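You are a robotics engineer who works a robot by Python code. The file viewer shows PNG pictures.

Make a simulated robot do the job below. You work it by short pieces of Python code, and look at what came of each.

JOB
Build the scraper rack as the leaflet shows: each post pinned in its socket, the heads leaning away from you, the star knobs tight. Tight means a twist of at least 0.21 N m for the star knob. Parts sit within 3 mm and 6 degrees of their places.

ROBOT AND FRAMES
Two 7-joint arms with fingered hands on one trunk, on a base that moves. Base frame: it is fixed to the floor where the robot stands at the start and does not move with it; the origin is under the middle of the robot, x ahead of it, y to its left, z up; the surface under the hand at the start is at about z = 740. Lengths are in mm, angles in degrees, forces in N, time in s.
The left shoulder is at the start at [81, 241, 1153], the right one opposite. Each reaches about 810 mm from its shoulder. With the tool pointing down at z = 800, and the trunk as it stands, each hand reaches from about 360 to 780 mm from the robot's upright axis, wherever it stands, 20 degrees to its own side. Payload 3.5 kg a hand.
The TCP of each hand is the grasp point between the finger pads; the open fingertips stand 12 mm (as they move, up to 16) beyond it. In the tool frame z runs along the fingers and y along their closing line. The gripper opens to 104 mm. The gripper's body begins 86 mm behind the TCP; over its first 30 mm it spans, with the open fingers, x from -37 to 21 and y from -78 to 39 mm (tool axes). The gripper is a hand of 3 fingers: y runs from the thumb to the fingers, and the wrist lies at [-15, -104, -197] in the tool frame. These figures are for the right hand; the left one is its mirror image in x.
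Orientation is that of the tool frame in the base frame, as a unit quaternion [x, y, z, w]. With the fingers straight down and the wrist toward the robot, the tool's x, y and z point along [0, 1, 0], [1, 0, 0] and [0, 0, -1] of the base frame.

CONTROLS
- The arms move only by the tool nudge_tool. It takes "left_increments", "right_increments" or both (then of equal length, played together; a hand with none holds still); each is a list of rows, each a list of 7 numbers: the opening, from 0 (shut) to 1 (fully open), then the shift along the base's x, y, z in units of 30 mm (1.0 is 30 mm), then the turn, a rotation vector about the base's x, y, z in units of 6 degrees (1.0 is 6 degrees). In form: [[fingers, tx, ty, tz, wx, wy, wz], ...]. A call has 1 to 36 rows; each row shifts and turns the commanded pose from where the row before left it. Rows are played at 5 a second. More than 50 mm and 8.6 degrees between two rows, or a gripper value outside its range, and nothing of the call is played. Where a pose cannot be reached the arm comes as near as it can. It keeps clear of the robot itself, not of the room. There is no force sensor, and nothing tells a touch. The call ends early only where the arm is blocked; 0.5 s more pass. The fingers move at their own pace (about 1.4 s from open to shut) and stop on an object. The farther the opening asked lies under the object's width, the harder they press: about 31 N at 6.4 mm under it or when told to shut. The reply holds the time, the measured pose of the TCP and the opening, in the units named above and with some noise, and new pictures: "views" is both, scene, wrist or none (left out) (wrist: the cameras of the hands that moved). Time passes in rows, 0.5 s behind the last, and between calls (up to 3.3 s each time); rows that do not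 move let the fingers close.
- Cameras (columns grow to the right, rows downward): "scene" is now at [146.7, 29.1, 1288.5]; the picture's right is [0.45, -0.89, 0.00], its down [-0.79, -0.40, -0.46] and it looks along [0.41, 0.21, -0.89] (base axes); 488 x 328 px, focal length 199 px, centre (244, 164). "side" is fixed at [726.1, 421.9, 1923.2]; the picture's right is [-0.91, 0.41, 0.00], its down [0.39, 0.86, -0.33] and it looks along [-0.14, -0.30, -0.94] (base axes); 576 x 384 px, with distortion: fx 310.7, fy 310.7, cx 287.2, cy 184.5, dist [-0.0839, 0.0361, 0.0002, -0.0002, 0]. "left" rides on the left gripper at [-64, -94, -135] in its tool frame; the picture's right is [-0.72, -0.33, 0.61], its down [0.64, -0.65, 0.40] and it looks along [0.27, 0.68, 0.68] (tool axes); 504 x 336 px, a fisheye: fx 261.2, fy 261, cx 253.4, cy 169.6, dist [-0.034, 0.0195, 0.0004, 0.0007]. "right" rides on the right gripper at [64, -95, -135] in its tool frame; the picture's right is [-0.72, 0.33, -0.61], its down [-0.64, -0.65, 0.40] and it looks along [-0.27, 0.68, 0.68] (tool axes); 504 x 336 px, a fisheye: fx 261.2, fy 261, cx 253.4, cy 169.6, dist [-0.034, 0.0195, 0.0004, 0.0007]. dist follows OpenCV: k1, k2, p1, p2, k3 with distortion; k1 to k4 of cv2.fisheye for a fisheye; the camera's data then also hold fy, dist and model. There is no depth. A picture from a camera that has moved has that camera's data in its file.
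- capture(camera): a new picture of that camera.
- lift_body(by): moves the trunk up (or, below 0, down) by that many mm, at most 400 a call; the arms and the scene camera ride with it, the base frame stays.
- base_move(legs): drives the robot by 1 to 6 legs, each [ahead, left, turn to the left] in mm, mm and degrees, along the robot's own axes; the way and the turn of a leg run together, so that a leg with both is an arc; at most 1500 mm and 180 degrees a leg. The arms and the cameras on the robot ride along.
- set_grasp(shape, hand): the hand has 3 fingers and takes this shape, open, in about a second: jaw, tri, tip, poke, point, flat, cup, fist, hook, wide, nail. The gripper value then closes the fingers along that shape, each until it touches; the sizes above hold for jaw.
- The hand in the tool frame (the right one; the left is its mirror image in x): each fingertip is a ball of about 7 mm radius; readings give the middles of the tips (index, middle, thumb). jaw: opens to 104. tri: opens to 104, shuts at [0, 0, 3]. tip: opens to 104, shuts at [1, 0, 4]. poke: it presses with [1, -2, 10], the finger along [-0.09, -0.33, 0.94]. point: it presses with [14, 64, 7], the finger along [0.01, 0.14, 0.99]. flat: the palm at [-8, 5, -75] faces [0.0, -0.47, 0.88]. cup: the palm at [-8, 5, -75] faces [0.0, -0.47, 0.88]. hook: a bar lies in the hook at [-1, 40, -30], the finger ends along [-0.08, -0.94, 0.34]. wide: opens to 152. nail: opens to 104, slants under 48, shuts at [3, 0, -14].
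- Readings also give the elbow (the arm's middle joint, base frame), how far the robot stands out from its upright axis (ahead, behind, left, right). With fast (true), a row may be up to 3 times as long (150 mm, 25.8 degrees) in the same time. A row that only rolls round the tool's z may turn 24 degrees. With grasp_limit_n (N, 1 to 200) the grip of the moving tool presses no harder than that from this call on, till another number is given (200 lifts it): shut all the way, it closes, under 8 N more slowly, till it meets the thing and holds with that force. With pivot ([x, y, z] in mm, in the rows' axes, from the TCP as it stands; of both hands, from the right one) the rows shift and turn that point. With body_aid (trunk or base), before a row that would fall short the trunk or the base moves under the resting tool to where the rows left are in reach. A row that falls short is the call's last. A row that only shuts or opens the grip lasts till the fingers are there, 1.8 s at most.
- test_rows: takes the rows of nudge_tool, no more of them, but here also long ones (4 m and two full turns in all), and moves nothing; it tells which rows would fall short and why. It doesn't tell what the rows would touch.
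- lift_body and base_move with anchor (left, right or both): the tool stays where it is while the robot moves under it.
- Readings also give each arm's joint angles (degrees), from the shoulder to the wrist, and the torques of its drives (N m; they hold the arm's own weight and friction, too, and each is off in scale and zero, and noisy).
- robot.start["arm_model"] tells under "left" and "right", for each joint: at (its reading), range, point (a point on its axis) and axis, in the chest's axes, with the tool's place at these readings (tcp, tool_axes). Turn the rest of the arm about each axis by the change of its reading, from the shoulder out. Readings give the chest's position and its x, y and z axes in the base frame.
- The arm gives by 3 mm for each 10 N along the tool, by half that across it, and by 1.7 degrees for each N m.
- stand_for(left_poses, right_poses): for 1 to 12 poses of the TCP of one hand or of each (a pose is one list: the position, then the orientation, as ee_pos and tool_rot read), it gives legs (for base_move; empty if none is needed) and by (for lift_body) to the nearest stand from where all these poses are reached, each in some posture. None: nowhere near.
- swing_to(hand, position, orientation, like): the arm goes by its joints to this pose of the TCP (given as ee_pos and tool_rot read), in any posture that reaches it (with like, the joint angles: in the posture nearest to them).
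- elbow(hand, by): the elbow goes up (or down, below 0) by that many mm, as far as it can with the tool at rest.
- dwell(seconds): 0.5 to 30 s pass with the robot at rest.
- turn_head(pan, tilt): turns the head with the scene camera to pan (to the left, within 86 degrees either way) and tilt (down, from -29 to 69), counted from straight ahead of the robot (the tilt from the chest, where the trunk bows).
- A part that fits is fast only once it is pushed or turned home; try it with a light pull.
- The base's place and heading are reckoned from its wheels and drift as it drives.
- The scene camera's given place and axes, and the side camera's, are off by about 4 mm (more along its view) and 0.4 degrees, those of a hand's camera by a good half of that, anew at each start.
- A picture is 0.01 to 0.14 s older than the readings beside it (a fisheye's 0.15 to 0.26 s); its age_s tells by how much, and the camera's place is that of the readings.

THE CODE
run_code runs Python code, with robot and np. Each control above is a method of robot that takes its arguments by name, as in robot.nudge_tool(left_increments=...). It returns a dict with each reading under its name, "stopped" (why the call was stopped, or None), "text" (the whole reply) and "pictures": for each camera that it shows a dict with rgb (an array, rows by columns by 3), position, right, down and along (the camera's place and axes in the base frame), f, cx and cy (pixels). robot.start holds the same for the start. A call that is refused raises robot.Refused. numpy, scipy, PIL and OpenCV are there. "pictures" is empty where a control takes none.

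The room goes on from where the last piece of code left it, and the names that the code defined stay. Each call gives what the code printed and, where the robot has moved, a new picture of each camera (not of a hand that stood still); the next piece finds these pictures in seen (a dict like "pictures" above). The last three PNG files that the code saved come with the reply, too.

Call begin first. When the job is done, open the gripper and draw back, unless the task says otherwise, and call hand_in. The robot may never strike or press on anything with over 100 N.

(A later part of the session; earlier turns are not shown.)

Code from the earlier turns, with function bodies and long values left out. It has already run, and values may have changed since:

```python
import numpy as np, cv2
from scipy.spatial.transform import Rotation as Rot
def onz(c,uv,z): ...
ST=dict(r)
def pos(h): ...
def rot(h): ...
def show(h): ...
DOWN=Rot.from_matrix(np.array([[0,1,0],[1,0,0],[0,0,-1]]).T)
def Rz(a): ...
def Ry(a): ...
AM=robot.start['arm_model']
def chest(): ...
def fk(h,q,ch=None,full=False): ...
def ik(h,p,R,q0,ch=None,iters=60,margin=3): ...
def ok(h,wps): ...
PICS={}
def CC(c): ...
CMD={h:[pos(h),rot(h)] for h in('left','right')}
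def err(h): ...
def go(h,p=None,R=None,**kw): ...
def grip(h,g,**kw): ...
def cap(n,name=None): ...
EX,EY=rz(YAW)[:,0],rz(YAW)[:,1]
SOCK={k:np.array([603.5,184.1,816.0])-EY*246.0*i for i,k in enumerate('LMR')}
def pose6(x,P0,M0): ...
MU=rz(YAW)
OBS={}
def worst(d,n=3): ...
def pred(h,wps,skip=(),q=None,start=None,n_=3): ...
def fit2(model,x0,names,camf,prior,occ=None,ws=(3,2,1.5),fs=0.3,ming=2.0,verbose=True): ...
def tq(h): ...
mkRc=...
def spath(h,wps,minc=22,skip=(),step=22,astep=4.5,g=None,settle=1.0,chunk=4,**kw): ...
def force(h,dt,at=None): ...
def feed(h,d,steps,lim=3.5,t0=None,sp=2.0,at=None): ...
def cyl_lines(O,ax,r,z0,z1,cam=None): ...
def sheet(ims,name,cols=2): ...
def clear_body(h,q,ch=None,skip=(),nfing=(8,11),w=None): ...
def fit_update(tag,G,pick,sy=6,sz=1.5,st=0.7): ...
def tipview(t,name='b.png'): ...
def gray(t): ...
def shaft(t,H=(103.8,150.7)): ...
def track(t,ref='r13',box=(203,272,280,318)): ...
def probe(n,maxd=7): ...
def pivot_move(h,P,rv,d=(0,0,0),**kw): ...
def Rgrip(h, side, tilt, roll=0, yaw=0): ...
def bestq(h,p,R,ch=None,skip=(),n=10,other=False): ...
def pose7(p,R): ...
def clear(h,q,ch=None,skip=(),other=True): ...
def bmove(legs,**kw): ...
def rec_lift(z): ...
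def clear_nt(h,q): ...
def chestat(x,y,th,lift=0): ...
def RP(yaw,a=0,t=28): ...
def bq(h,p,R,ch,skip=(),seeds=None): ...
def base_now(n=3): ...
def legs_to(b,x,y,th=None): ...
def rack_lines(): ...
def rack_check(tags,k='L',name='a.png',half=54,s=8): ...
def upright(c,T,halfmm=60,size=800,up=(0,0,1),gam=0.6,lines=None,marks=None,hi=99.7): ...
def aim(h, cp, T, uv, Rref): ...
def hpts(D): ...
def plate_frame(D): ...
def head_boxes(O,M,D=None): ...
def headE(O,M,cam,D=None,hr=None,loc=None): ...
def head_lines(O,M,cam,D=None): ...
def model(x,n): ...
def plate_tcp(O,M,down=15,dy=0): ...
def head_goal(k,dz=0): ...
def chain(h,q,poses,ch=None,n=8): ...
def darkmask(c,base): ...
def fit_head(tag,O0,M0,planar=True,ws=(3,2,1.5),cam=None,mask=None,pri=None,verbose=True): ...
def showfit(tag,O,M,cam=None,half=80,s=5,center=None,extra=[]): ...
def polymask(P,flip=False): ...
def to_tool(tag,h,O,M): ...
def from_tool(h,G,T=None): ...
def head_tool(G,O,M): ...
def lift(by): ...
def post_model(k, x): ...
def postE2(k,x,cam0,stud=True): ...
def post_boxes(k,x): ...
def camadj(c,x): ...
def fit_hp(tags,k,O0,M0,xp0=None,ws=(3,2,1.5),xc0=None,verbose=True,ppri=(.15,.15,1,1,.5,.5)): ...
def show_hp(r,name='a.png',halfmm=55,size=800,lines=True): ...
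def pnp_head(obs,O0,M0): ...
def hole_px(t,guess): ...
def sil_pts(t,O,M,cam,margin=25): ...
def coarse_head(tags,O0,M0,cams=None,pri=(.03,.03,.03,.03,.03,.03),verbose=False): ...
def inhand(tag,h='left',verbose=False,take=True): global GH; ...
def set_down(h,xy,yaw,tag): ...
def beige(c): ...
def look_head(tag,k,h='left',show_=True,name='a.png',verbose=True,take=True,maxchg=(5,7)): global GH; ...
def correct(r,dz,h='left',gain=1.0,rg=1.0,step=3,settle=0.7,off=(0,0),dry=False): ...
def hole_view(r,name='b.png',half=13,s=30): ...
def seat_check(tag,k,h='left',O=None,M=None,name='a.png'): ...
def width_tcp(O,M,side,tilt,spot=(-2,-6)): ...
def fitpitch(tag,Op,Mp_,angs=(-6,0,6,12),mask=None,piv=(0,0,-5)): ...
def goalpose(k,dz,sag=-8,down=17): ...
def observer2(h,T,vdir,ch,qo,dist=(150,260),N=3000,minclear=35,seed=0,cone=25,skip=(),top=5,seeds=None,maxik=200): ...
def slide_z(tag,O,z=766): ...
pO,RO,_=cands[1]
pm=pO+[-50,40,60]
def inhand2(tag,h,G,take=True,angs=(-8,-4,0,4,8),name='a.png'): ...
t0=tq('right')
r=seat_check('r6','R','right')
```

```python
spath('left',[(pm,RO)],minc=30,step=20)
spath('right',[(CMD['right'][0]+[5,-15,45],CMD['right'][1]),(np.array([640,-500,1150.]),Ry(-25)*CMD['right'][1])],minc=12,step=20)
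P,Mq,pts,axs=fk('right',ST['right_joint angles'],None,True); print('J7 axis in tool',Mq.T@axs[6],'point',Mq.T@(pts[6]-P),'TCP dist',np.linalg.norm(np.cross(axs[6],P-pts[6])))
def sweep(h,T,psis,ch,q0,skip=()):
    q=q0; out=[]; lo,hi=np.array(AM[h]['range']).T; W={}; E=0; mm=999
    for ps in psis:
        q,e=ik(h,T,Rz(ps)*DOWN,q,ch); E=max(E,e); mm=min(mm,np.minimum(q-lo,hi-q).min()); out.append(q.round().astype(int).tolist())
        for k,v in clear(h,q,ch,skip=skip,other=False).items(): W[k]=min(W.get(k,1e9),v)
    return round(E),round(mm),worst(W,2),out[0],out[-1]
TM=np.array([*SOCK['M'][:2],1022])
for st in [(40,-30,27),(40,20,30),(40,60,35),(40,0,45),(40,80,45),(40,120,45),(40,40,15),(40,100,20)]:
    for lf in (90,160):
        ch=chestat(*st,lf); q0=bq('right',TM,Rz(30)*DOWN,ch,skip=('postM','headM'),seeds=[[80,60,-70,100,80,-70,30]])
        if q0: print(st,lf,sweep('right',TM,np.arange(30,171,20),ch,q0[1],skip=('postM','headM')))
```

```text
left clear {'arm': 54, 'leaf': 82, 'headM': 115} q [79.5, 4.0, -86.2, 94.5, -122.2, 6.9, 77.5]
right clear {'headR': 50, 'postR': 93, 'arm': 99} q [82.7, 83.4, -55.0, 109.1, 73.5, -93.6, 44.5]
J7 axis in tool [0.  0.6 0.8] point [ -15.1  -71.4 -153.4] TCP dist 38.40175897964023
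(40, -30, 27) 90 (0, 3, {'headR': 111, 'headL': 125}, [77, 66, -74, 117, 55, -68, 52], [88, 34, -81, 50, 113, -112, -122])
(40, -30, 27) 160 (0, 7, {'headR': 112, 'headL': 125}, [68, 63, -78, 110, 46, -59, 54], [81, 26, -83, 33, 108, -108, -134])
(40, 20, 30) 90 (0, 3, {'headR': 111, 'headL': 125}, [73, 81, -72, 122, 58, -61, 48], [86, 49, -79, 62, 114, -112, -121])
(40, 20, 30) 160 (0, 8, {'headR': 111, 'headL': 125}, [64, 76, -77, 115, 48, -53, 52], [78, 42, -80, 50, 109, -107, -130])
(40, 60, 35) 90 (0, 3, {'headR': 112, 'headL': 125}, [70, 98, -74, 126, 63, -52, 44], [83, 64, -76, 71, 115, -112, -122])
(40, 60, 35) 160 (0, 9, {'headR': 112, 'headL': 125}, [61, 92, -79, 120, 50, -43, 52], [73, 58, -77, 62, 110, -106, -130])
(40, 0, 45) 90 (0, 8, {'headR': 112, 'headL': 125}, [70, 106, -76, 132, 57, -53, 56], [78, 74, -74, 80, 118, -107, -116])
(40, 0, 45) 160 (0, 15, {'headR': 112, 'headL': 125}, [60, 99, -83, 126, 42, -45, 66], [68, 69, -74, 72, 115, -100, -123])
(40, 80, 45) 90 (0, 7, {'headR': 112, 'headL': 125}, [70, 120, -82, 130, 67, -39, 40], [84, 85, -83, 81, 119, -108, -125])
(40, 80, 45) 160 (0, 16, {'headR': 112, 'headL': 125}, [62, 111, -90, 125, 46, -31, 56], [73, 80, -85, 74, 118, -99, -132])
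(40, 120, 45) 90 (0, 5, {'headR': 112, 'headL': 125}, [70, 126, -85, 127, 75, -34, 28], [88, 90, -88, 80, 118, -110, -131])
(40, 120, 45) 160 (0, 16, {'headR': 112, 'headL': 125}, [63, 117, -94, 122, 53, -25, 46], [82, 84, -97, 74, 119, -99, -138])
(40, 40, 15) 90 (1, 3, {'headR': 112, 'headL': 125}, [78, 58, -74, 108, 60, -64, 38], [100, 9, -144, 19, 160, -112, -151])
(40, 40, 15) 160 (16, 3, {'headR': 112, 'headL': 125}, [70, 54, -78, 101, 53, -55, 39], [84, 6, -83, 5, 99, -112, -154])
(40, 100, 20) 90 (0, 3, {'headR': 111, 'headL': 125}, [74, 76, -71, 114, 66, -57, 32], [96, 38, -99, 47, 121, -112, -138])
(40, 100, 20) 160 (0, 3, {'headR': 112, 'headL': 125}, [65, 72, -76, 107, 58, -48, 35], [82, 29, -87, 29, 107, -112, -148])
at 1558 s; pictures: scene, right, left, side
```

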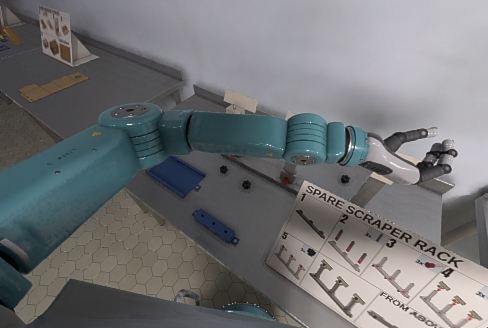

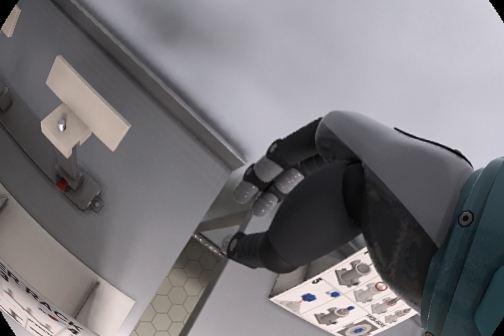

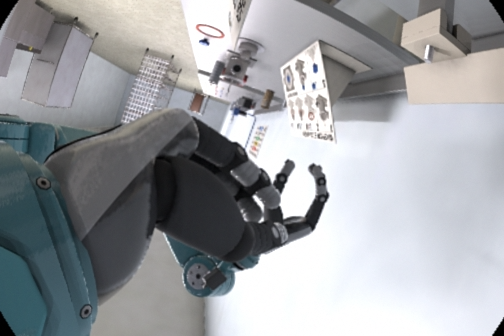

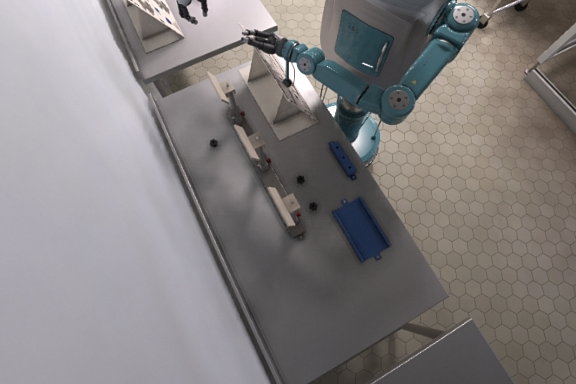

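```python
b=ST['robot x, y, heading']
for x,y,th in [b,(42,-130,27),(38,10,27)]:
    ch=chestat(x,y,th,90); print(x,y,th,[worst(clear(h,ST[h+'_joint angles'],ch,other=False),2) for h in('left','right')])
for lf in (130,160):
    ch=chestat(38,10,27,lf); q0=bq('right',TM,Rz(30)*DOWN,ch,skip=('postM','headM'),seeds=[[80,60,-70,100,80,-70,30]])
    print(lf,sweep('right',TM,np.arange(30,161,10),ch,q0[1],skip=('postM','headM')),sweep('right',TM,np.arange(30,-91,-10),ch,q0[1],skip=('postM','headM')))
    qo,e=ik('right',TM,Rz(50)*DOWN,q0[1],ch)
    cands=observer2('left',[*SOCK['M'][:2],1010],[0.7,-0.7,-0.15],ch,qo,dist=(140,220),cone=25,N=4000,maxik=100,minclear=42,seeds=[[65,-12,-77,67,-77,24,3],[70,20,-70,80,70,-50,0]],top=5)
```

```text
45.3 -272.1 26.7 [{'leaf': 91, 'headM': 128}, {'headR': 152, 'leaf': 181}]
42 -130 27 [{'leaf': 116, 'headM': 123}, {'headR': 93, 'postR': 118}]
38 10 27 [{'headL': 120, 'headM': 139}, {'headR': 94, 'headM': 125}]
130 (0, 8, {'headR': 112, 'headL': 125}, [70, 71, -76, 115, 52, -59, 49], [81, 40, -77, 51, 111, -107, -119]) (0, 3, {'headL': 112, 'headR': 125}, [70, 71, -76, 115, 52, -59, 49], [93, 36, -103, 81, 80, -112, 160])
259 109
31 [520.1 -85.5 948.1] {'d': 183, 'ang': 4, 'v': [0.68, -0.73, -0.1], 'uv': array([421., 142.]), 'cl': {'headM': 70, 'postM': 73, 'headL': 78}, 'q': array([ 45., -12., -78.,  53., -84.,  22., -85.]), 'z': [0.32, -0.93, 0.21]}
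31 [523.  -58.2 946.7] {'d': 202, 'ang': 3, 'v': [0.68, -0.71, -0.2], 'uv': array([420., 212.]), 'cl': {'headM': 68, 'postM': 71, 'headL': 87}, 'q': array([  60.,   -7.,  -98.,   70., -139.,   23.,    8.]), 'z': [0.56, -0.83, 0.02]}
31 [515.9 -95.2 944.1] {'d': 176, 'ang': 8, 'v': [0.77, -0.6, -0.23], 'uv': array([410.,  96.]), 'cl': {'leaf': 70, 'postM': 72, 'headM': 74}, 'q': array([  55.,  -12.,  -94.,   58., -105.,   14.,  -58.]), 'z': [0.27, -0.96, 0.05]}
32 [520.1 -85.5 948.1] {'d': 183, 'ang': 4, 'v': [0.68, -0.73, -0.1], 'uv': array([421., 142.]), 'cl': {'headM': 70, 'postM': 73, 'headL': 78}, 'q': array([ 37., -15., -62.,  53.,  80., -31.,  94.]), 'z': [0.32, -0.93, 0.21]}
33 [502.  -92.4 952. ] {'d': 172, 'ang': 6, 'v': [0.69, -0.68, -0.25], 'uv': array([423.,  91.]), 'cl': {'leaf': 62, 'headM': 81, 'headL': 83}, 'q': array([ 51., -11., -82.,  56., -89.,  29., -79.]), 'z': [0.17, -0.98, 0.08]}
160 (0, 11, {'headR': 112, 'headL': 125}, [66, 69, -77, 112, 49, -55, 50], [78, 37, -79, 44, 111, -104, -124]) (0, 3, {'headL': 112, 'headR': 125}, [66, 69, -77, 112, 49, -55, 50], [86, 35, -97, 77, 73, -112, 159])
259 70
31 [523.  -58.2 946.7] {'d': 202, 'ang': 3, 'v': [0.68, -0.71, -0.2], 'uv': array([420., 212.]), 'cl': {'headM': 68, 'postM': 71, 'headL': 87}, 'q': array([  56.,   -9.,  -98.,   62., -134.,   19.,   -1.]), 'z': [0.56, -0.83, 0.02]}
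34 [502.  -92.4 952. ] {'d': 172, 'ang': 6, 'v': [0.69, -0.68, -0.25], 'uv': array([423.,  91.]), 'cl': {'leaf': 62, 'headM': 82, 'headL': 83}, 'q': array([ 48., -15., -81.,  46., -78.,  30., -94.]), 'z': [0.17, -0.98, 0.08]}
34 [502.  -92.4 952. ] {'d': 172, 'ang': 6, 'v': [0.69, -0.68, -0.25], 'uv': array([423.,  91.]), 'cl': {'leaf': 62, 'headM': 82, 'headL': 83}, 'q': array([ 48., -15., -82.,  46., 102., -30.,  86.]), 'z': [0.17, -0.98, 0.08]}
35 [520.8 -83.2 956.8] {'d': 184, 'ang': 8, 'v': [0.71, -0.64, -0.28], 'uv': array([406., 133.]), 'cl': {'headM': 66, 'postM': 73, 'leaf': 78}, 'q': array([  54.,  -12.,  -95.,   55., -106.,   14.,  -48.]), 'z': [0.36, -0.93, 0.06]}
35 [ 523.6 -101.7  988.6] {'d': 181, 'ang': 7, 'v': [0.69, -0.67, -0.27], 'uv': array([414., 177.]), 'cl': {'leaf': 57, 'headM': 66, 'arm': 68}, 'q': array([  59.,  -14.,  -98.,   60., -106.,   16.,   -6.]), 'z': [0.61, -0.78, 0.11]}
at 1558 s; pictures: none, as the robot has not moved
```

```python
bmove(legs_to(b,38,10,27)); lift(40); show('left'); show('right')
ch=chest(); KB=np.array([505,55,755.]); KA=np.array([508,172,755.])
cands=observer2('left',KA,[0.5,-0.75,-0.42],ch,ST['right_joint angles'],dist=(110,190),cone=40,N=9000,maxik=150,minclear=35,seeds=[[65,-12,-77,67,-77,24,3],[40,20,-50,60,70,-30,0]],top=6)
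```

```text
base [33.5, 16.8, 27.3] []
trunk [-387.0, 367.0] [ 529.4  -26.  1216.5] [ 628.5 -209.  1190. ] []
left pos [ 529.4  -26.  1216.5] w 9.8 x [-0.402, -0.28, 0.872] y [-0.315, -0.852, -0.419] z [0.86, -0.443, 0.254] 
   q [57.7, -2.1, -63.1, 92.5, -106.7, 28.8, 40.7] tq [11.58, -3.91, 4.8, 2.68, 0.19, -0.74, -0.06] elb [204.3, 328.2, 1122.7] t 1563.0
right pos [ 628.5 -209.  1190. ] w 21.2 x [-0.062, 0.997, -0.039] y [0.988, 0.056, -0.144] z [-0.141, -0.048, -0.989] 
   q [59.8, 77.4, -29.2, 107.6, 67.9, -99.5, 42.0] tq [9.63, 4.19, 7.61, 0.39, -0.26, 0.25, 0.0] elb [388.1, -401.9, 1267.8] t 1563.0
330 129
32 [497.  105.9 832.2] {'d': 142, 'ang': 4, 'v': [0.52, -0.71, -0.47], 'uv': array([411., 155.]), 'cl': {'cradle': 35, 'kB': 50, 'table': 53}, 'q': array([ 43.,  -3., -63.,  31., -53.,  56., -32.]), 'z': [0.84, -0.52, -0.17]}
32 [470.5 112.2 837.3] {'d': 159, 'ang': 5, 'v': [0.49, -0.72, -0.5], 'uv': array([415., 143.]), 'cl': {'cradle': 48, 'kB': 60, 'table': 66}, 'q': array([ 41.,   4., -66.,  43., -56.,  56., -37.]), 'z': [0.79, -0.61, -0.09]}
32 [510.3  97.9 851.9] {'d': 134, 'ang': 10, 'v': [0.49, -0.66, -0.56], 'uv': array([404.,  80.]), 'cl': {'cradle': 44, 'kB': 58, 'table': 62}, 'q': array([ 38.,  -3., -57.,  38., -55.,  50., -45.]), 'z': [0.88, -0.47, 0.03]}
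32 [471.2 111.4 827.8] {'d': 161, 'ang': 7, 'v': [0.49, -0.7, -0.52], 'uv': array([420., 203.]), 'cl': {'cradle': 52, 'kB': 53, 'kA': 62}, 'q': array([ 48.,   0., -73.,  36., -55.,  60., -16.]), 'z': [0.72, -0.6, -0.35]}
33 [516.9 150.  876.5] {'d': 176, 'ang': 6, 'v': [0.46, -0.73, -0.51], 'uv': array([393.,  84.]), 'cl': {'cradle': 58, 'postL': 65, 'table': 76}, 'q': array([ 38.,   5., -56.,  47., -51.,  50., -27.]), 'z': [0.92, -0.38, -0.06]}
33 [474.3 125.1 849.5] {'d': 176, 'ang': 6, 'v': [0.52, -0.69, -0.5], 'uv': array([412., 143.]), 'cl': {'cradle': 57, 'table': 75, 'kB': 75}, 'q': array([ 40.,   9., -66.,  52., -56.,  50., -28.]), 'z': [0.84, -0.53, -0.12]}
at 1563 s; pictures: scene, right, left, side
```

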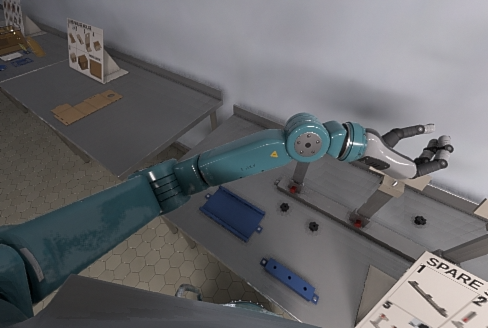

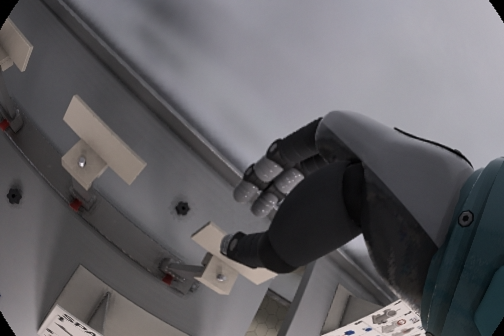

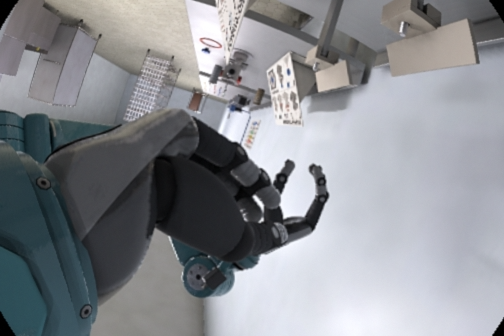

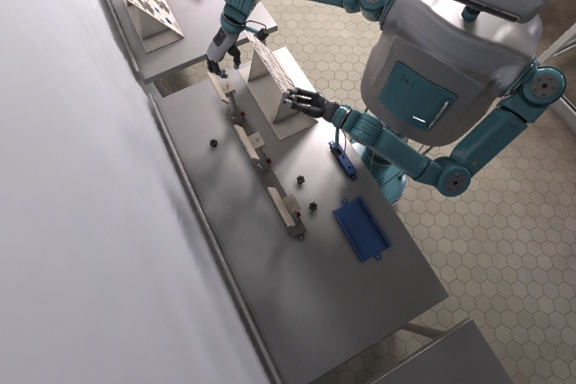

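```python
pK,RK,_=cands[5]
wps=[(np.array([450,100,1150.]),RK),(pK+[-20,0,80],RK),(pK,RK)]
print(pred('left',wps))
spath('left',wps,minc=40,step=24)
c=cap('left','kn1'); c=CC(PICS['kn1'])
im,v=upright(c,KA,halfmm=32,size=800,gam=0.45,hi=99); VK1=v
im2,v2=upright(c,KB,halfmm=32,size=800,gam=0.45,hi=99)
sheet([im,im2],'a.png')
```

```text
({'cradle': 57, 'table': 75, 'kB': 75}, 0, [36, 6, -55, 52, -68, 55, -24])
left clear {'cradle': 55, 'table': 73, 'kB': 73} q [35.5, 5.9, -54.5, 51.7, -68.2, 55.1, -25.0]
at 1571 s; pictures: scene, left, side, a.png
```

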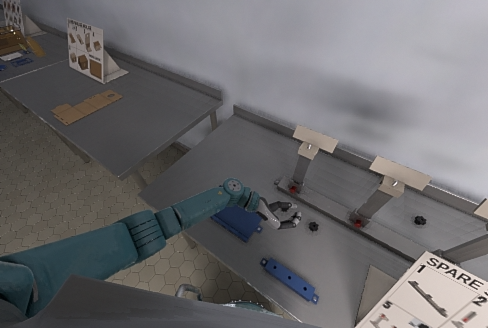

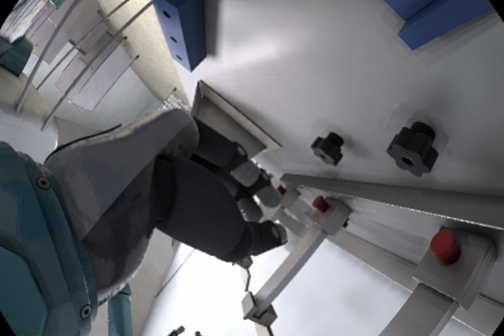

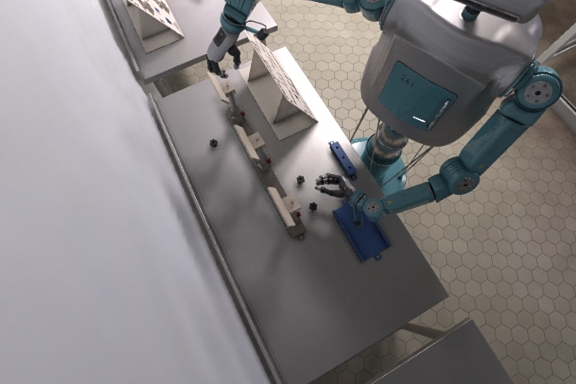

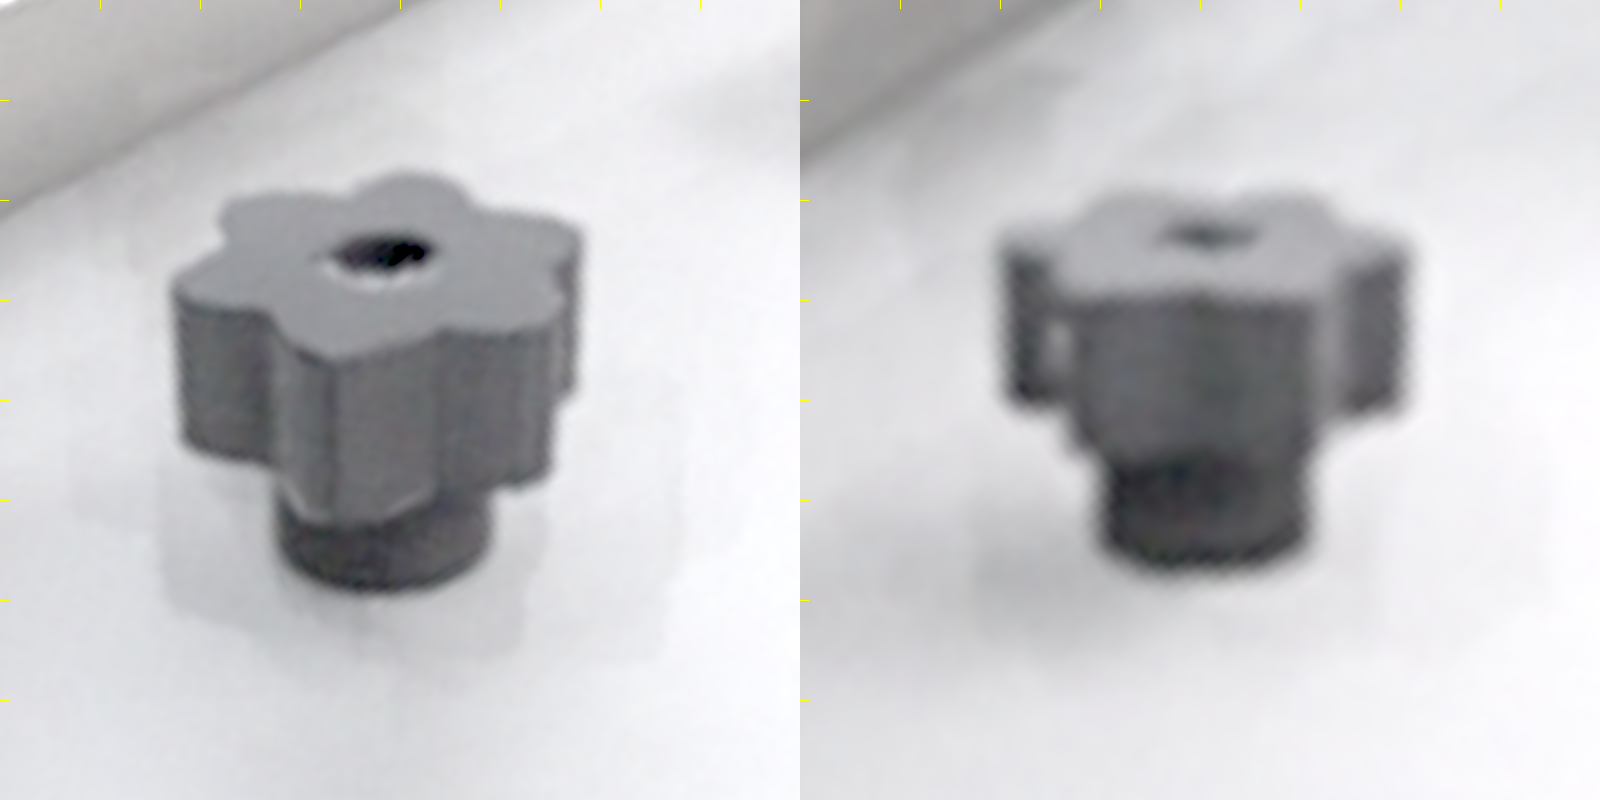

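```python
KD=np.array([12.0,4.8,13.3,8.7,12.5,26.5,4.2])  # lobe centre radius, lobe radius, core radius, hub radius, hub length, height, hole radius
def knob_inside(P,D,eps=0.25):
    rc,rl,r0,rh,lh,H,ro=D; r=np.hypot(P[...,0],P[...,1]); a=np.arctan2(P[...,1],P[...,0]); a=(a+np.pi/6)%(np.pi/3)-np.pi/6
    dl=np.hypot(r*np.cos(a)-rc,r*np.sin(a)); z=P[...,2]
    return ((z>lh+eps)&(z<H-eps)&((r<r0-eps)|(dl<rl-eps)))|((z>eps)&(z<lh+1)&(r<rh-eps))
def knob_loc(desc,D,l):
    rc,rl,r0,rh,lh,H,ro=D; out=[]
    for d in desc:
        if d[0]=='lobe':
            a=d[1]*np.pi/3; b=a+d[2]; p=np.array([rc*np.cos(a)+rl*np.cos(b),rc*np.sin(a)+rl*np.sin(b),H if d[3] else lh]); t=np.array([-np.sin(b),np.cos(b),0])*0.01; out.append((p-t,p+t))
        elif d[0] in('hub','hole'):
            b=d[1]; r=rh if d[0]=='hub' else ro; p=np.array([r*np.cos(b),r*np.sin(b),d[2]*H]); t=np.array([-np.sin(b),np.cos(b),0])*0.01; out.append((p-t,p+t))
        elif d[0]=='sil':
            a=d[1]*np.pi/3; c0=np.array([rc*np.cos(a),rc*np.sin(a)]) if d[1]>=0 else np.zeros(2); r=rl if d[1]>=0 else rh; v=l[:2]-c0; n=np.array([-v[1],v[0]])/np.linalg.norm(v)*d[2]
            z=(lh+(H-lh)*d[3]) if d[1]>=0 else lh*d[3]; p=np.r_[c0+r*n,z]; out.append((p-[0,0,.01],p+[0,0,.01]))
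    return out
def knob_sel(K,M,cam,D=None):
    D=KD if D is None else D; l=M.T@(cam-K); desc=[]
    for i in range(6):
        for b in np.radians([-55,-28,0,28,55]):
            for top in(1,0): desc.append(('lobe',i,b,top))
        for s in(-1,1):
            for f in(.2,.4,.6,.8): desc.append(('sil',i,s,f))
    for b in np.radians(np.arange(0,360,12)): desc.append(('hub',b,0))
    for s in(-1,1):
        for f in(.15,.3,.45,.6,.75): desc.append(('sil',-1,s,f))
    if l[2]-D[5]>0.35*np.linalg.norm(l):
        for b in np.radians(np.arange(0,360,30)): desc.append(('hole',b,1))
    L=knob_loc(desc,D,l); P=np.array([(a+b)/2 for a,b in L]); v=l-P; v/=np.linalg.norm(v,axis=1)[:,None]
    S=P[:,None]+v[:,None]*np.arange(0.6,45,0.6)[None,:,None]; vis=~knob_inside(S,D).any(1)
    B=P[:,None]-v[:,None]*np.arange(0.8,45,0.6)[None,:,None]; sil=~knob_inside(B,D,0.6).any(1)
    out=[]
    for d,p,vi,si in zip(desc,P,vis,sil):
        if not vi: continue
        if d[0]=='sil' and (not si or (d[1]>=0 and np.hypot(*p[:2])<D[2]+0.3)): continue
        if d[0]=='lobe' and d[3]==0 and not si: continue
        out.append(d)
    return out,l
def knobE(K,M,sel,D=None):
    D=KD if D is None else D; return [(K+M@a,K+M@b,0) for a,b in knob_loc(sel[0],D,sel[1])]
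def knob_lines(K,M,cam,D=None):
    D=KD if D is None else D; rc,rl,r0,rh,lh,H,ro=D; l=M.T@(cam-K); a=np.linspace(0,2*np.pi,181); aa=(a+np.pi/6)%(np.pi/3)-np.pi/6
    r=np.maximum(r0,np.where(rl**2>(rc*np.sin(aa))**2,rc*np.cos(aa)+np.sqrt(np.maximum(0,rl**2-(rc*np.sin(aa))**2)),0)); out=[]
    for rr,z in((r,H),(r,lh),(rh,0),(ro,H)):
        P=np.c_[rr*np.cos(a),rr*np.sin(a),np.full(len(a),z)]; v=l-P; v/=np.linalg.norm(v,axis=1)[:,None]
        vis=~knob_inside(P[:,None]+v[:,None]*np.arange(0.6,45,0.6)[None,:,None],D).any(1)
        out+=[K+P[i:i+3]@M.T for i in range(0,179,2) if vis[i:i+3].all()]
    return out
def fit_knob(tags,K,M,pri=(.1,.1,.1,10,10,.05),ws=(3,2,1.3),dims=False,cams=None,verbose=True):
    cams=cams or {t:CC(PICS[t]) for t in tags}; D=KD.copy(); pri=np.array(pri); K0,M0=K,M; x=np.zeros(13 if dims else 6)
    for w in ws:
        Kc,Mc=pose6(x,K0,M0); sel={t:knob_sel(Kc,Mc,cams[t]['position'],D+(x[6:] if dims else 0)) for t in tags}
        x,sd_=fit2(lambda x,n:knobE(*pose6(x,K0,M0),sel[n],D+(x[6:] if dims else 0)),x,tags,lambda x,n:cams[n],lambda x:np.r_[x[:6]*pri,x[6:]*0.5],None,(w,),verbose=verbose and w==ws[-1])
    if verbose: print('knob',np.round(x,2).tolist(),'sd',np.round(sd_,2).tolist())
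    return (*pose6(x,K0,M0),D+x[6:]) if dims else pose6(x,K0,M0)
def show_knob(tags,K,M,name='a.png',halfmm=35,size=800,cams=None,extra=(),gam=0.5):
    ims=[]
    for t in tags:
        c=(cams or {}).get(t) or CC(PICS[t]); ims.append(upright(c,K+M[:,2]*13,halfmm=halfmm,size=size,gam=gam,hi=99,lines=knob_lines(K,M,c['position'])+list(extra))[0])
    sheet(ims,name,len(ims))
PICS['kn1']['mask']=None
Pb=onz(VK1,np.array([384,537.]),740); Pt=onz(VK1,np.array([382,258.]),766.5); print(Pb,Pt)
lob=onz(VK1,np.array([335,358.]),766.5); yaw=np.degrees(np.arctan2(*(lob-Pt)[1::-1])); print(yaw,np.linalg.norm(lob-Pt))
K,M,D=fit_knob(['kn1'],np.r_[(Pb[:2]+Pt[:2])/2,740],Rz(yaw).as_matrix(),pri=(.1,.1,10,10,10,.05),dims=True); print(K,D); KD=D
show_knob(['kn1'],K,M); KNOB={'A':(K,M)}
```

```text
[510.8 170.6 740. ] [510.5 171.  766.5]
115.8960600988284 16.522069279952767
{'kn1': (84, 0.28)}
knob [0.61, -0.64, 0.0, 0.01, 0.01, -0.61, 0.61, -0.59, 0.0, 0.69, -0.25, -0.3, -0.36] sd [0.22, 0.27, 0.06, 0.06, 0.06, 0.85, 0.58, 0.5, 1.2, 0.16, 0.29, 0.2, 0.21]
[511.3 170.2 740. ] [12.6  4.2 13.3  9.4 12.2 26.2  3.8]
at 1571 s; pictures: a.png
```

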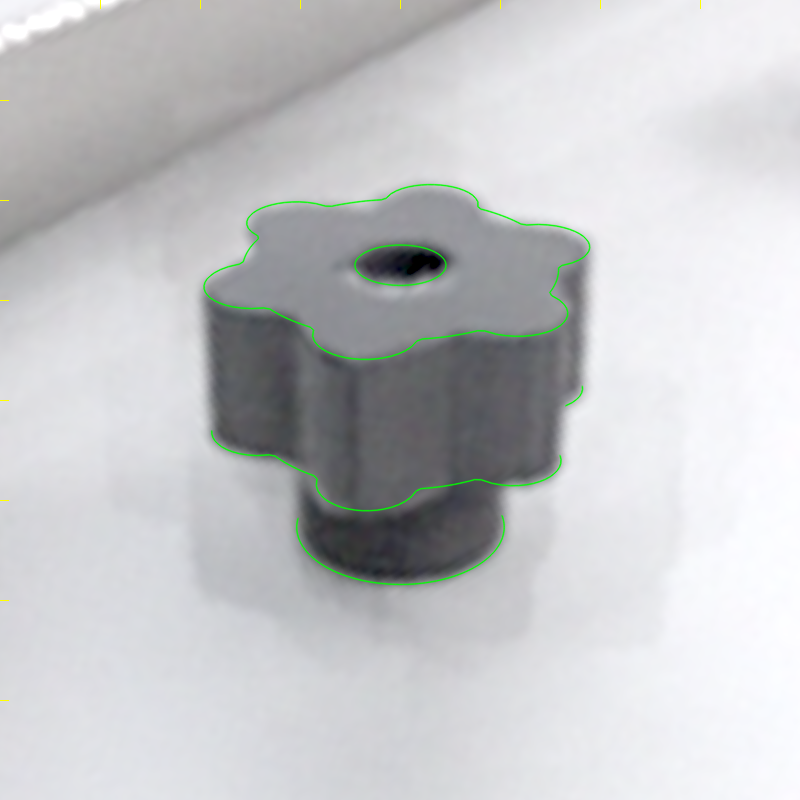

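```python
KD[3]=9.2
best=None
for yw in range(0,60,10):
    K,M=fit_knob(['kn1'],np.array([507,53,740.]),Rz(yw).as_matrix(),pri=(.1,.1,10,10,10,.05),verbose=False); n=len(fit2.obs['kn1']); print(yw,n,K,Rot.from_matrix(M).as_rotvec(degrees=True)[2]%60)
spath('left',[(pK+[-30,30,90],RK),(np.array([400,250,1080.]),RK)],minc=40,step=24)
KBp=np.array([507,53,740.])
for ps in (0,30,60,90): print(ps,bq('right',KBp+[0,0,23],Rz(ps)*DOWN,chest(),skip=('kB',),seeds=[ST['right_joint angles']]))
```

```text
0 72 [507.5  47.5 740. ] 16.370351937767257
10 72 [507.5  47.5 740. ] 16.406047639737846
20 72 [507.5  47.5 740. ] 16.609556504027456
30 72 [507.5  47.5 740. ] 16.6732521677564
40 73 [507.5  47.5 740. ] 16.79080531717387
50 58 [507.5  47.7 740. ] 9.155970589225404
left clear {'cradle': 125, 'headL': 125, 'postL': 127} q [42.1, 42.5, -46.5, 105.0, -63.7, 58.5, 13.0]
0 (53, [29, 28, -65, 89, -3, -76, 91], {'rail': 28, 'leaf': 40})
30 (44, [25, 35, -61, 93, 3, -53, 62], {'leaf': 19, 'rail': 30})
60 (11, [29, 40, -62, 88, 31, -35, 19], {'leaf': -14, 'rail': 38})
90 (-12, [36, 39, -63, 77, 78, -37, -45], {'leaf': -37, 'headM': 26})
at 1577 s; pictures: scene, left, side
```

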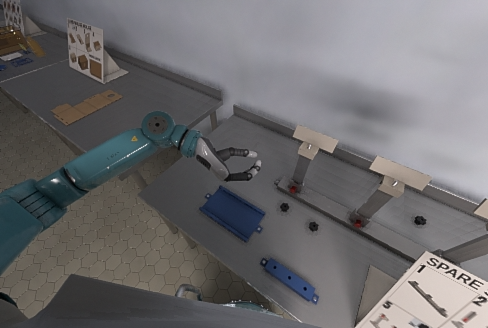

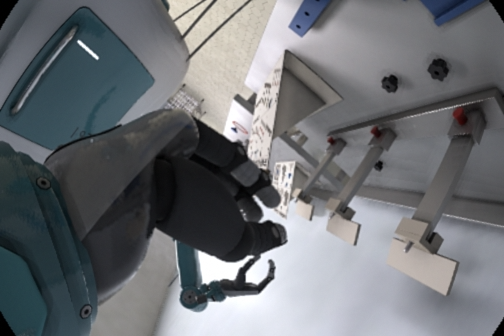

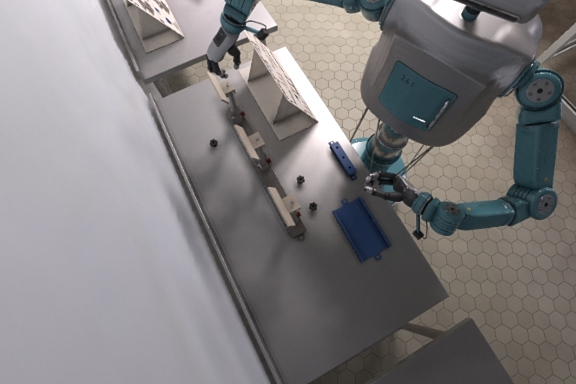

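```python
KNOB['B']=(np.array([507.5,47.5,740.]),Rz(16.5).as_matrix())
for k_,K_ in (('kA',KNOB['A'][0]),('kB',KNOB['B'][0])): OBS[k_]=(K_+[0,0,14],MU,(17,17,14))
RB=Rz(-13.5)*DOWN; pB=KNOB['B'][0]+[0,0,23.5]
wps=[(np.array([520,0,1120.]),RB),(np.array([495,50,980.]),RB),(pB+[-5,0,70],RB),(pB,RB)]
for i in range(1,5): print(pred('right',wps[:i],skip=('kB',),n_=4))
print(ok('right',wps))
```

```text
({'headM': 87, 'postM': 112, 'headR': 136, 'headL': 141}, 0, [94, 49, -84, 129, 60, -112, 114])
({'headM': 50, 'arm': 71, 'headL': 76, 'postM': 89}, 0, [79, 36, -97, 121, 42, -105, 125])
({'headM': 50, 'arm': 65, 'leaf': 69, 'rail': 73}, 0, [66, 31, -107, 101, 27, -89, 129])
({'table': 5, 'rail': 30, 'leaf': 44, 'headM': 50}, 0, [59, 26, -109, 87, 22, -79, 130])
True
at 1577 s; pictures: scene, side
```

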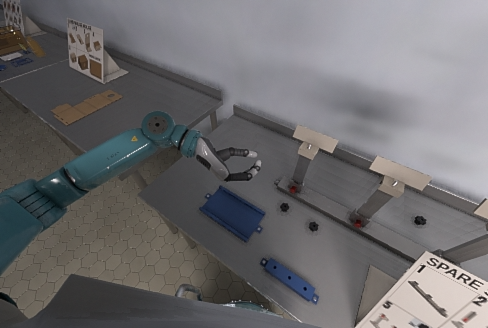

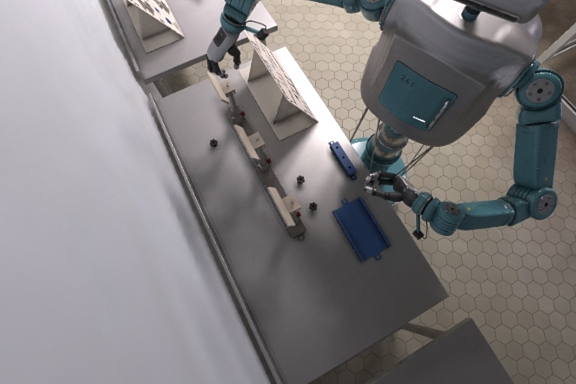

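```python
wps=[(np.array([520,10,1100.]),RB),(np.array([490,50,980.]),RB),(pB+[-3,0,55],RB)]
spath('right',wps,minc=30,skip=('kB',),g=0.45,step=22,chunk=3)
c=cap('right','kb1'); c['mask']=mkRc
K,M=fit_knob(['kb1'],*KNOB['B'],pri=(.1,.1,5,10,10,.05),ws=(5,3,2,1.3)); print(K,Rot.from_matrix(M).as_rotvec(degrees=True))
show_knob(['kb1'],K,M)
```

```text
right clear {'headM': 40, 'rail': 52, 'table': 60} q [65.1, 30.0, -107.8, 98.4, 26.3, -86.4, 129.1]
{'kb1': (72, 0.34)}
knob [0.43, 1.89, -0.01, 0.0, 0.0, 0.22] sd [0.14, 0.15, 0.12, 0.06, 0.06, 0.82]
[507.9  49.4 740. ] [ 0.   0.  16.7]
at 1587 s; pictures: scene, right, side, a.png
```

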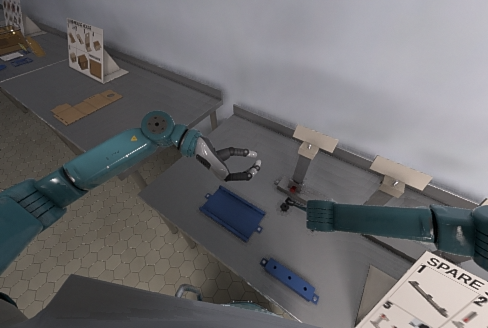

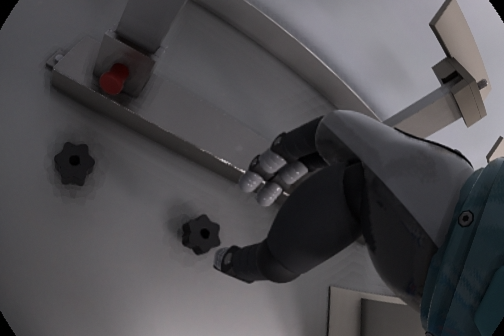

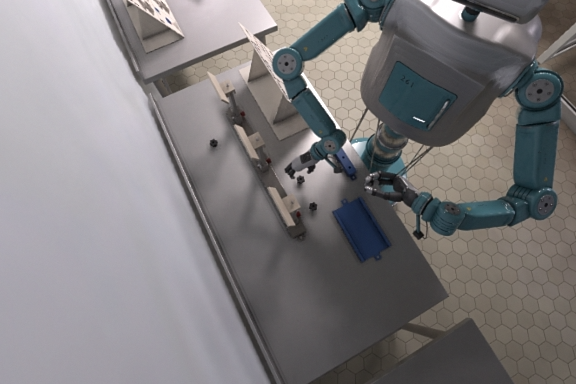

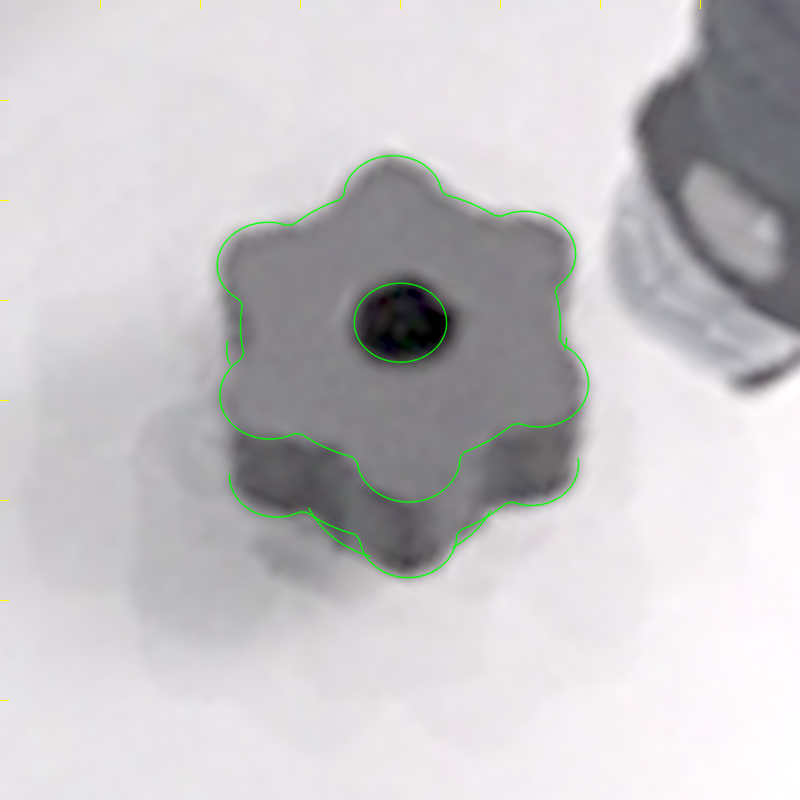

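```python
KD[0],KD[1]=13.0,3.7
K,M=fit_knob(['kb1'],K,M,pri=(.1,.1,5,10,10,.05),ws=(1.5,1.3)); KNOB['B']=(K,M)
RB=Rz(-13.3)*DOWN; pB=K+[0,0,23]+RB.apply([0,0.6,0])
go('right',pB+[0,0,18],RB,step=10,g=0.42)
c=cap('right','kb2'); c['mask']=mkRc; K2,M2=fit_knob(['kb2'],K,M,pri=(.1,.1,5,10,10,.05),ws=(2,1.3)); print(K2, rot('right').inv().apply(K2-pos('right')))
pB=(K+K2)/2+[0,0,23]+RB.apply([0,0.6,0]); t0=tq('right'); go('right',pB,RB,step=5); print(force('right',tq('right')-t0),worst(clear_body('right',ST['right_joint angles'],skip=('kB',))))
grip('right',0.31,grasp_limit_n=200); 
c=cap('right','kb3'); show_knob(['kb2','kb3'],K2,M2)
```

```text
{'kb1': (73, 0.33)}
knob [-0.08, 0.08, 0.01, 0.0, 0.0, 0.1] sd [0.13, 0.14, 0.12, 0.06, 0.06, 0.74]
{'kb2': (43, 0.31)}
knob [-1.16, 0.49, 0.01, 0.0, 0.0, -0.03] sd [0.16, 0.14, 0.12, 0.06, 0.06, 1.14]
[506.7  50.  740. ] [ 1.1 -0.4 39.9]
[0.1 0.  0.2] {'rail7': 19, 'table7': 25, 'leaf-4': 44}
right width 31.5 tips [[9.2, 23.2, 3.6], [-9.0, 23.4, 3.7], [0.5, -23.6, 3.1]]
at 1592 s; pictures: scene, right, side, a.png
```

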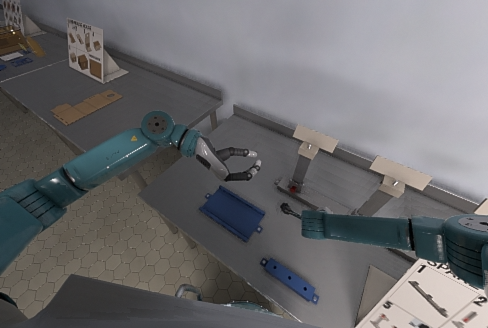

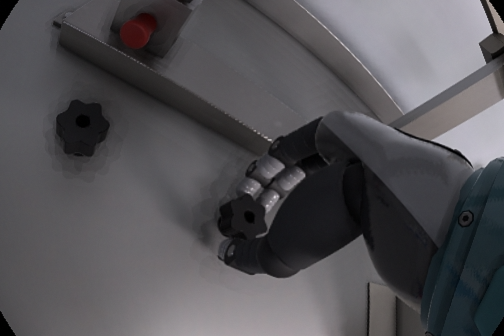

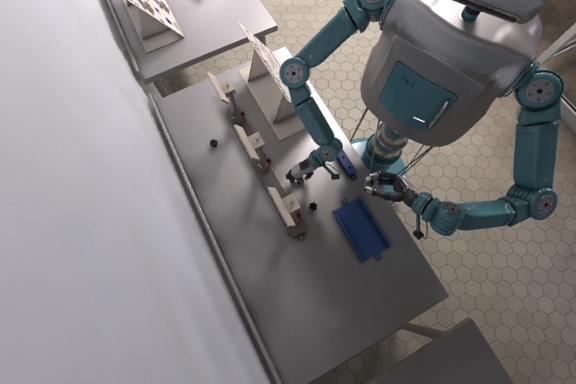

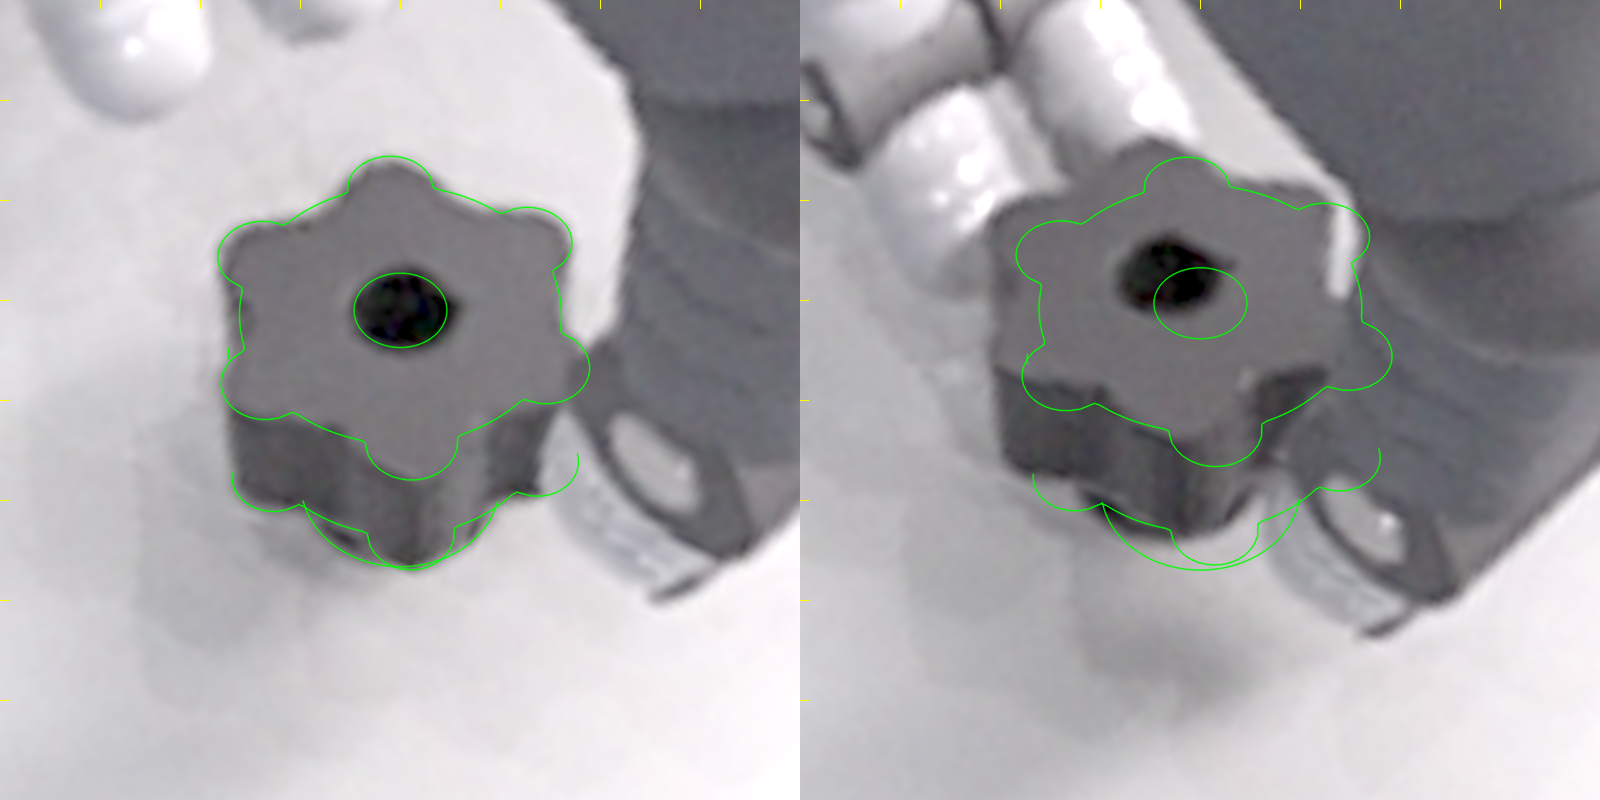

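```python
mkK={}
def tip_lines(tag,h='right',c=None):
    tp,tR=PICS[tag]['T'][h]; c=c or CC(PICS[tag]); L=[]
    for t in (PICS[tag]['tips'] if PICS[tag].get('hand')==h else ST[h+'_fingertips']):
        P=tp+tR.apply(t); v=P-c['position']; L+=cyl_lines(P,v/np.linalg.norm(v),7,0,0)[:1]
    return L
PICS['kb3']['mask']=polymask([(246,236),(262,226),(272,200),(300,180),(504,100),(504,336),(215,336),(215,246)])
K3,M3=fit_knob(['kb3'],K2+[3,0,0],M2,pri=(.1,.1,.3,.3,.3,.05),ws=(3,2,1.3)); print(K3,Rot.from_matrix(M3).as_rotvec(degrees=True),'in tool',rot('right').inv().apply(K3-pos('right')),err('right'))
show_knob(['kb3'],K3,M3,extra=tip_lines('kb3'),halfmm=40,size=1000)
```

```text
{'kb3': (60, 0.42)}
knob [1.03, 0.07, 0.32, 0.14, -0.35, -0.25] sd [0.52, 0.49, 0.9, 0.62, 0.7, 0.9]
[510.7  50.  740.3] [ 0.1 -0.4 16.5] in tool [ 0.2  1.7 22. ] (array([ 0.8,  0.3, -0.4]), array([0.1, 0.2, 0. ]))
at 1592 s; pictures: a.png
```

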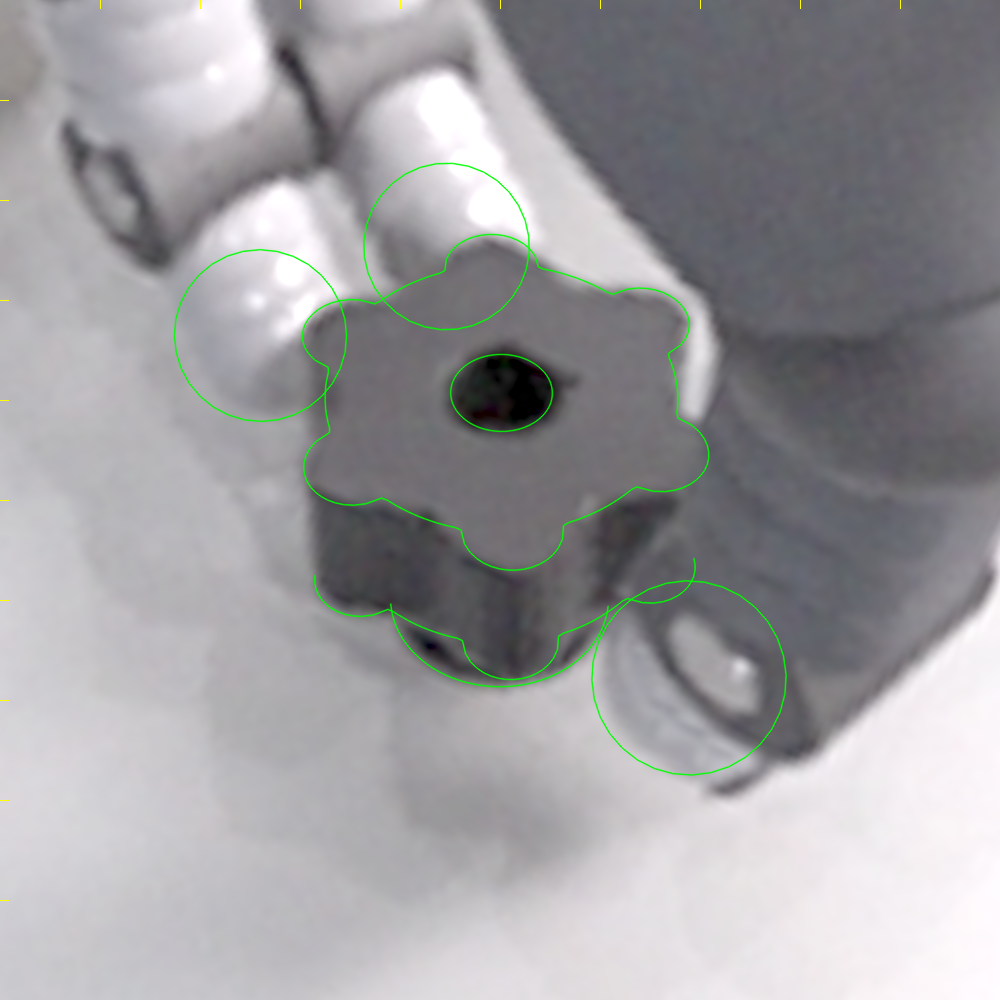

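```python
grip('right',0.265); c=cap('right','kb4'); c['mask']=PICS['kb3']['mask']; mkK['right']=c['mask']
K4,M4=fit_knob(['kb4'],K3,M3,pri=(.1,.1,.3,.3,.3,.05),ws=(2,1.3)); print(K4,Rot.from_matrix(M4).as_rotvec(degrees=True),'in tool',rot('right').inv().apply(K4-pos('right')))
show_knob(['kb4'],K4,M4,extra=tip_lines('kb4'),halfmm=40,size=1000)
```

```text
right width 28.3 tips [[9.0, 21.6, 4.3], [-8.4, 21.0, 3.7], [-0.2, -22.5, 3.6]]
{'kb4': (58, 0.44)}
knob [-0.84, 0.19, 0.05, 0.17, 0.82, 0.1] sd [0.59, 0.5, 0.91, 0.66, 0.77, 0.91]
[509.9  50.2 740.4] [ 0.4  0.4 16.6] in tool [ 0.2  0.8 21.9]
at 1594 s; pictures: scene, side, a.png
```

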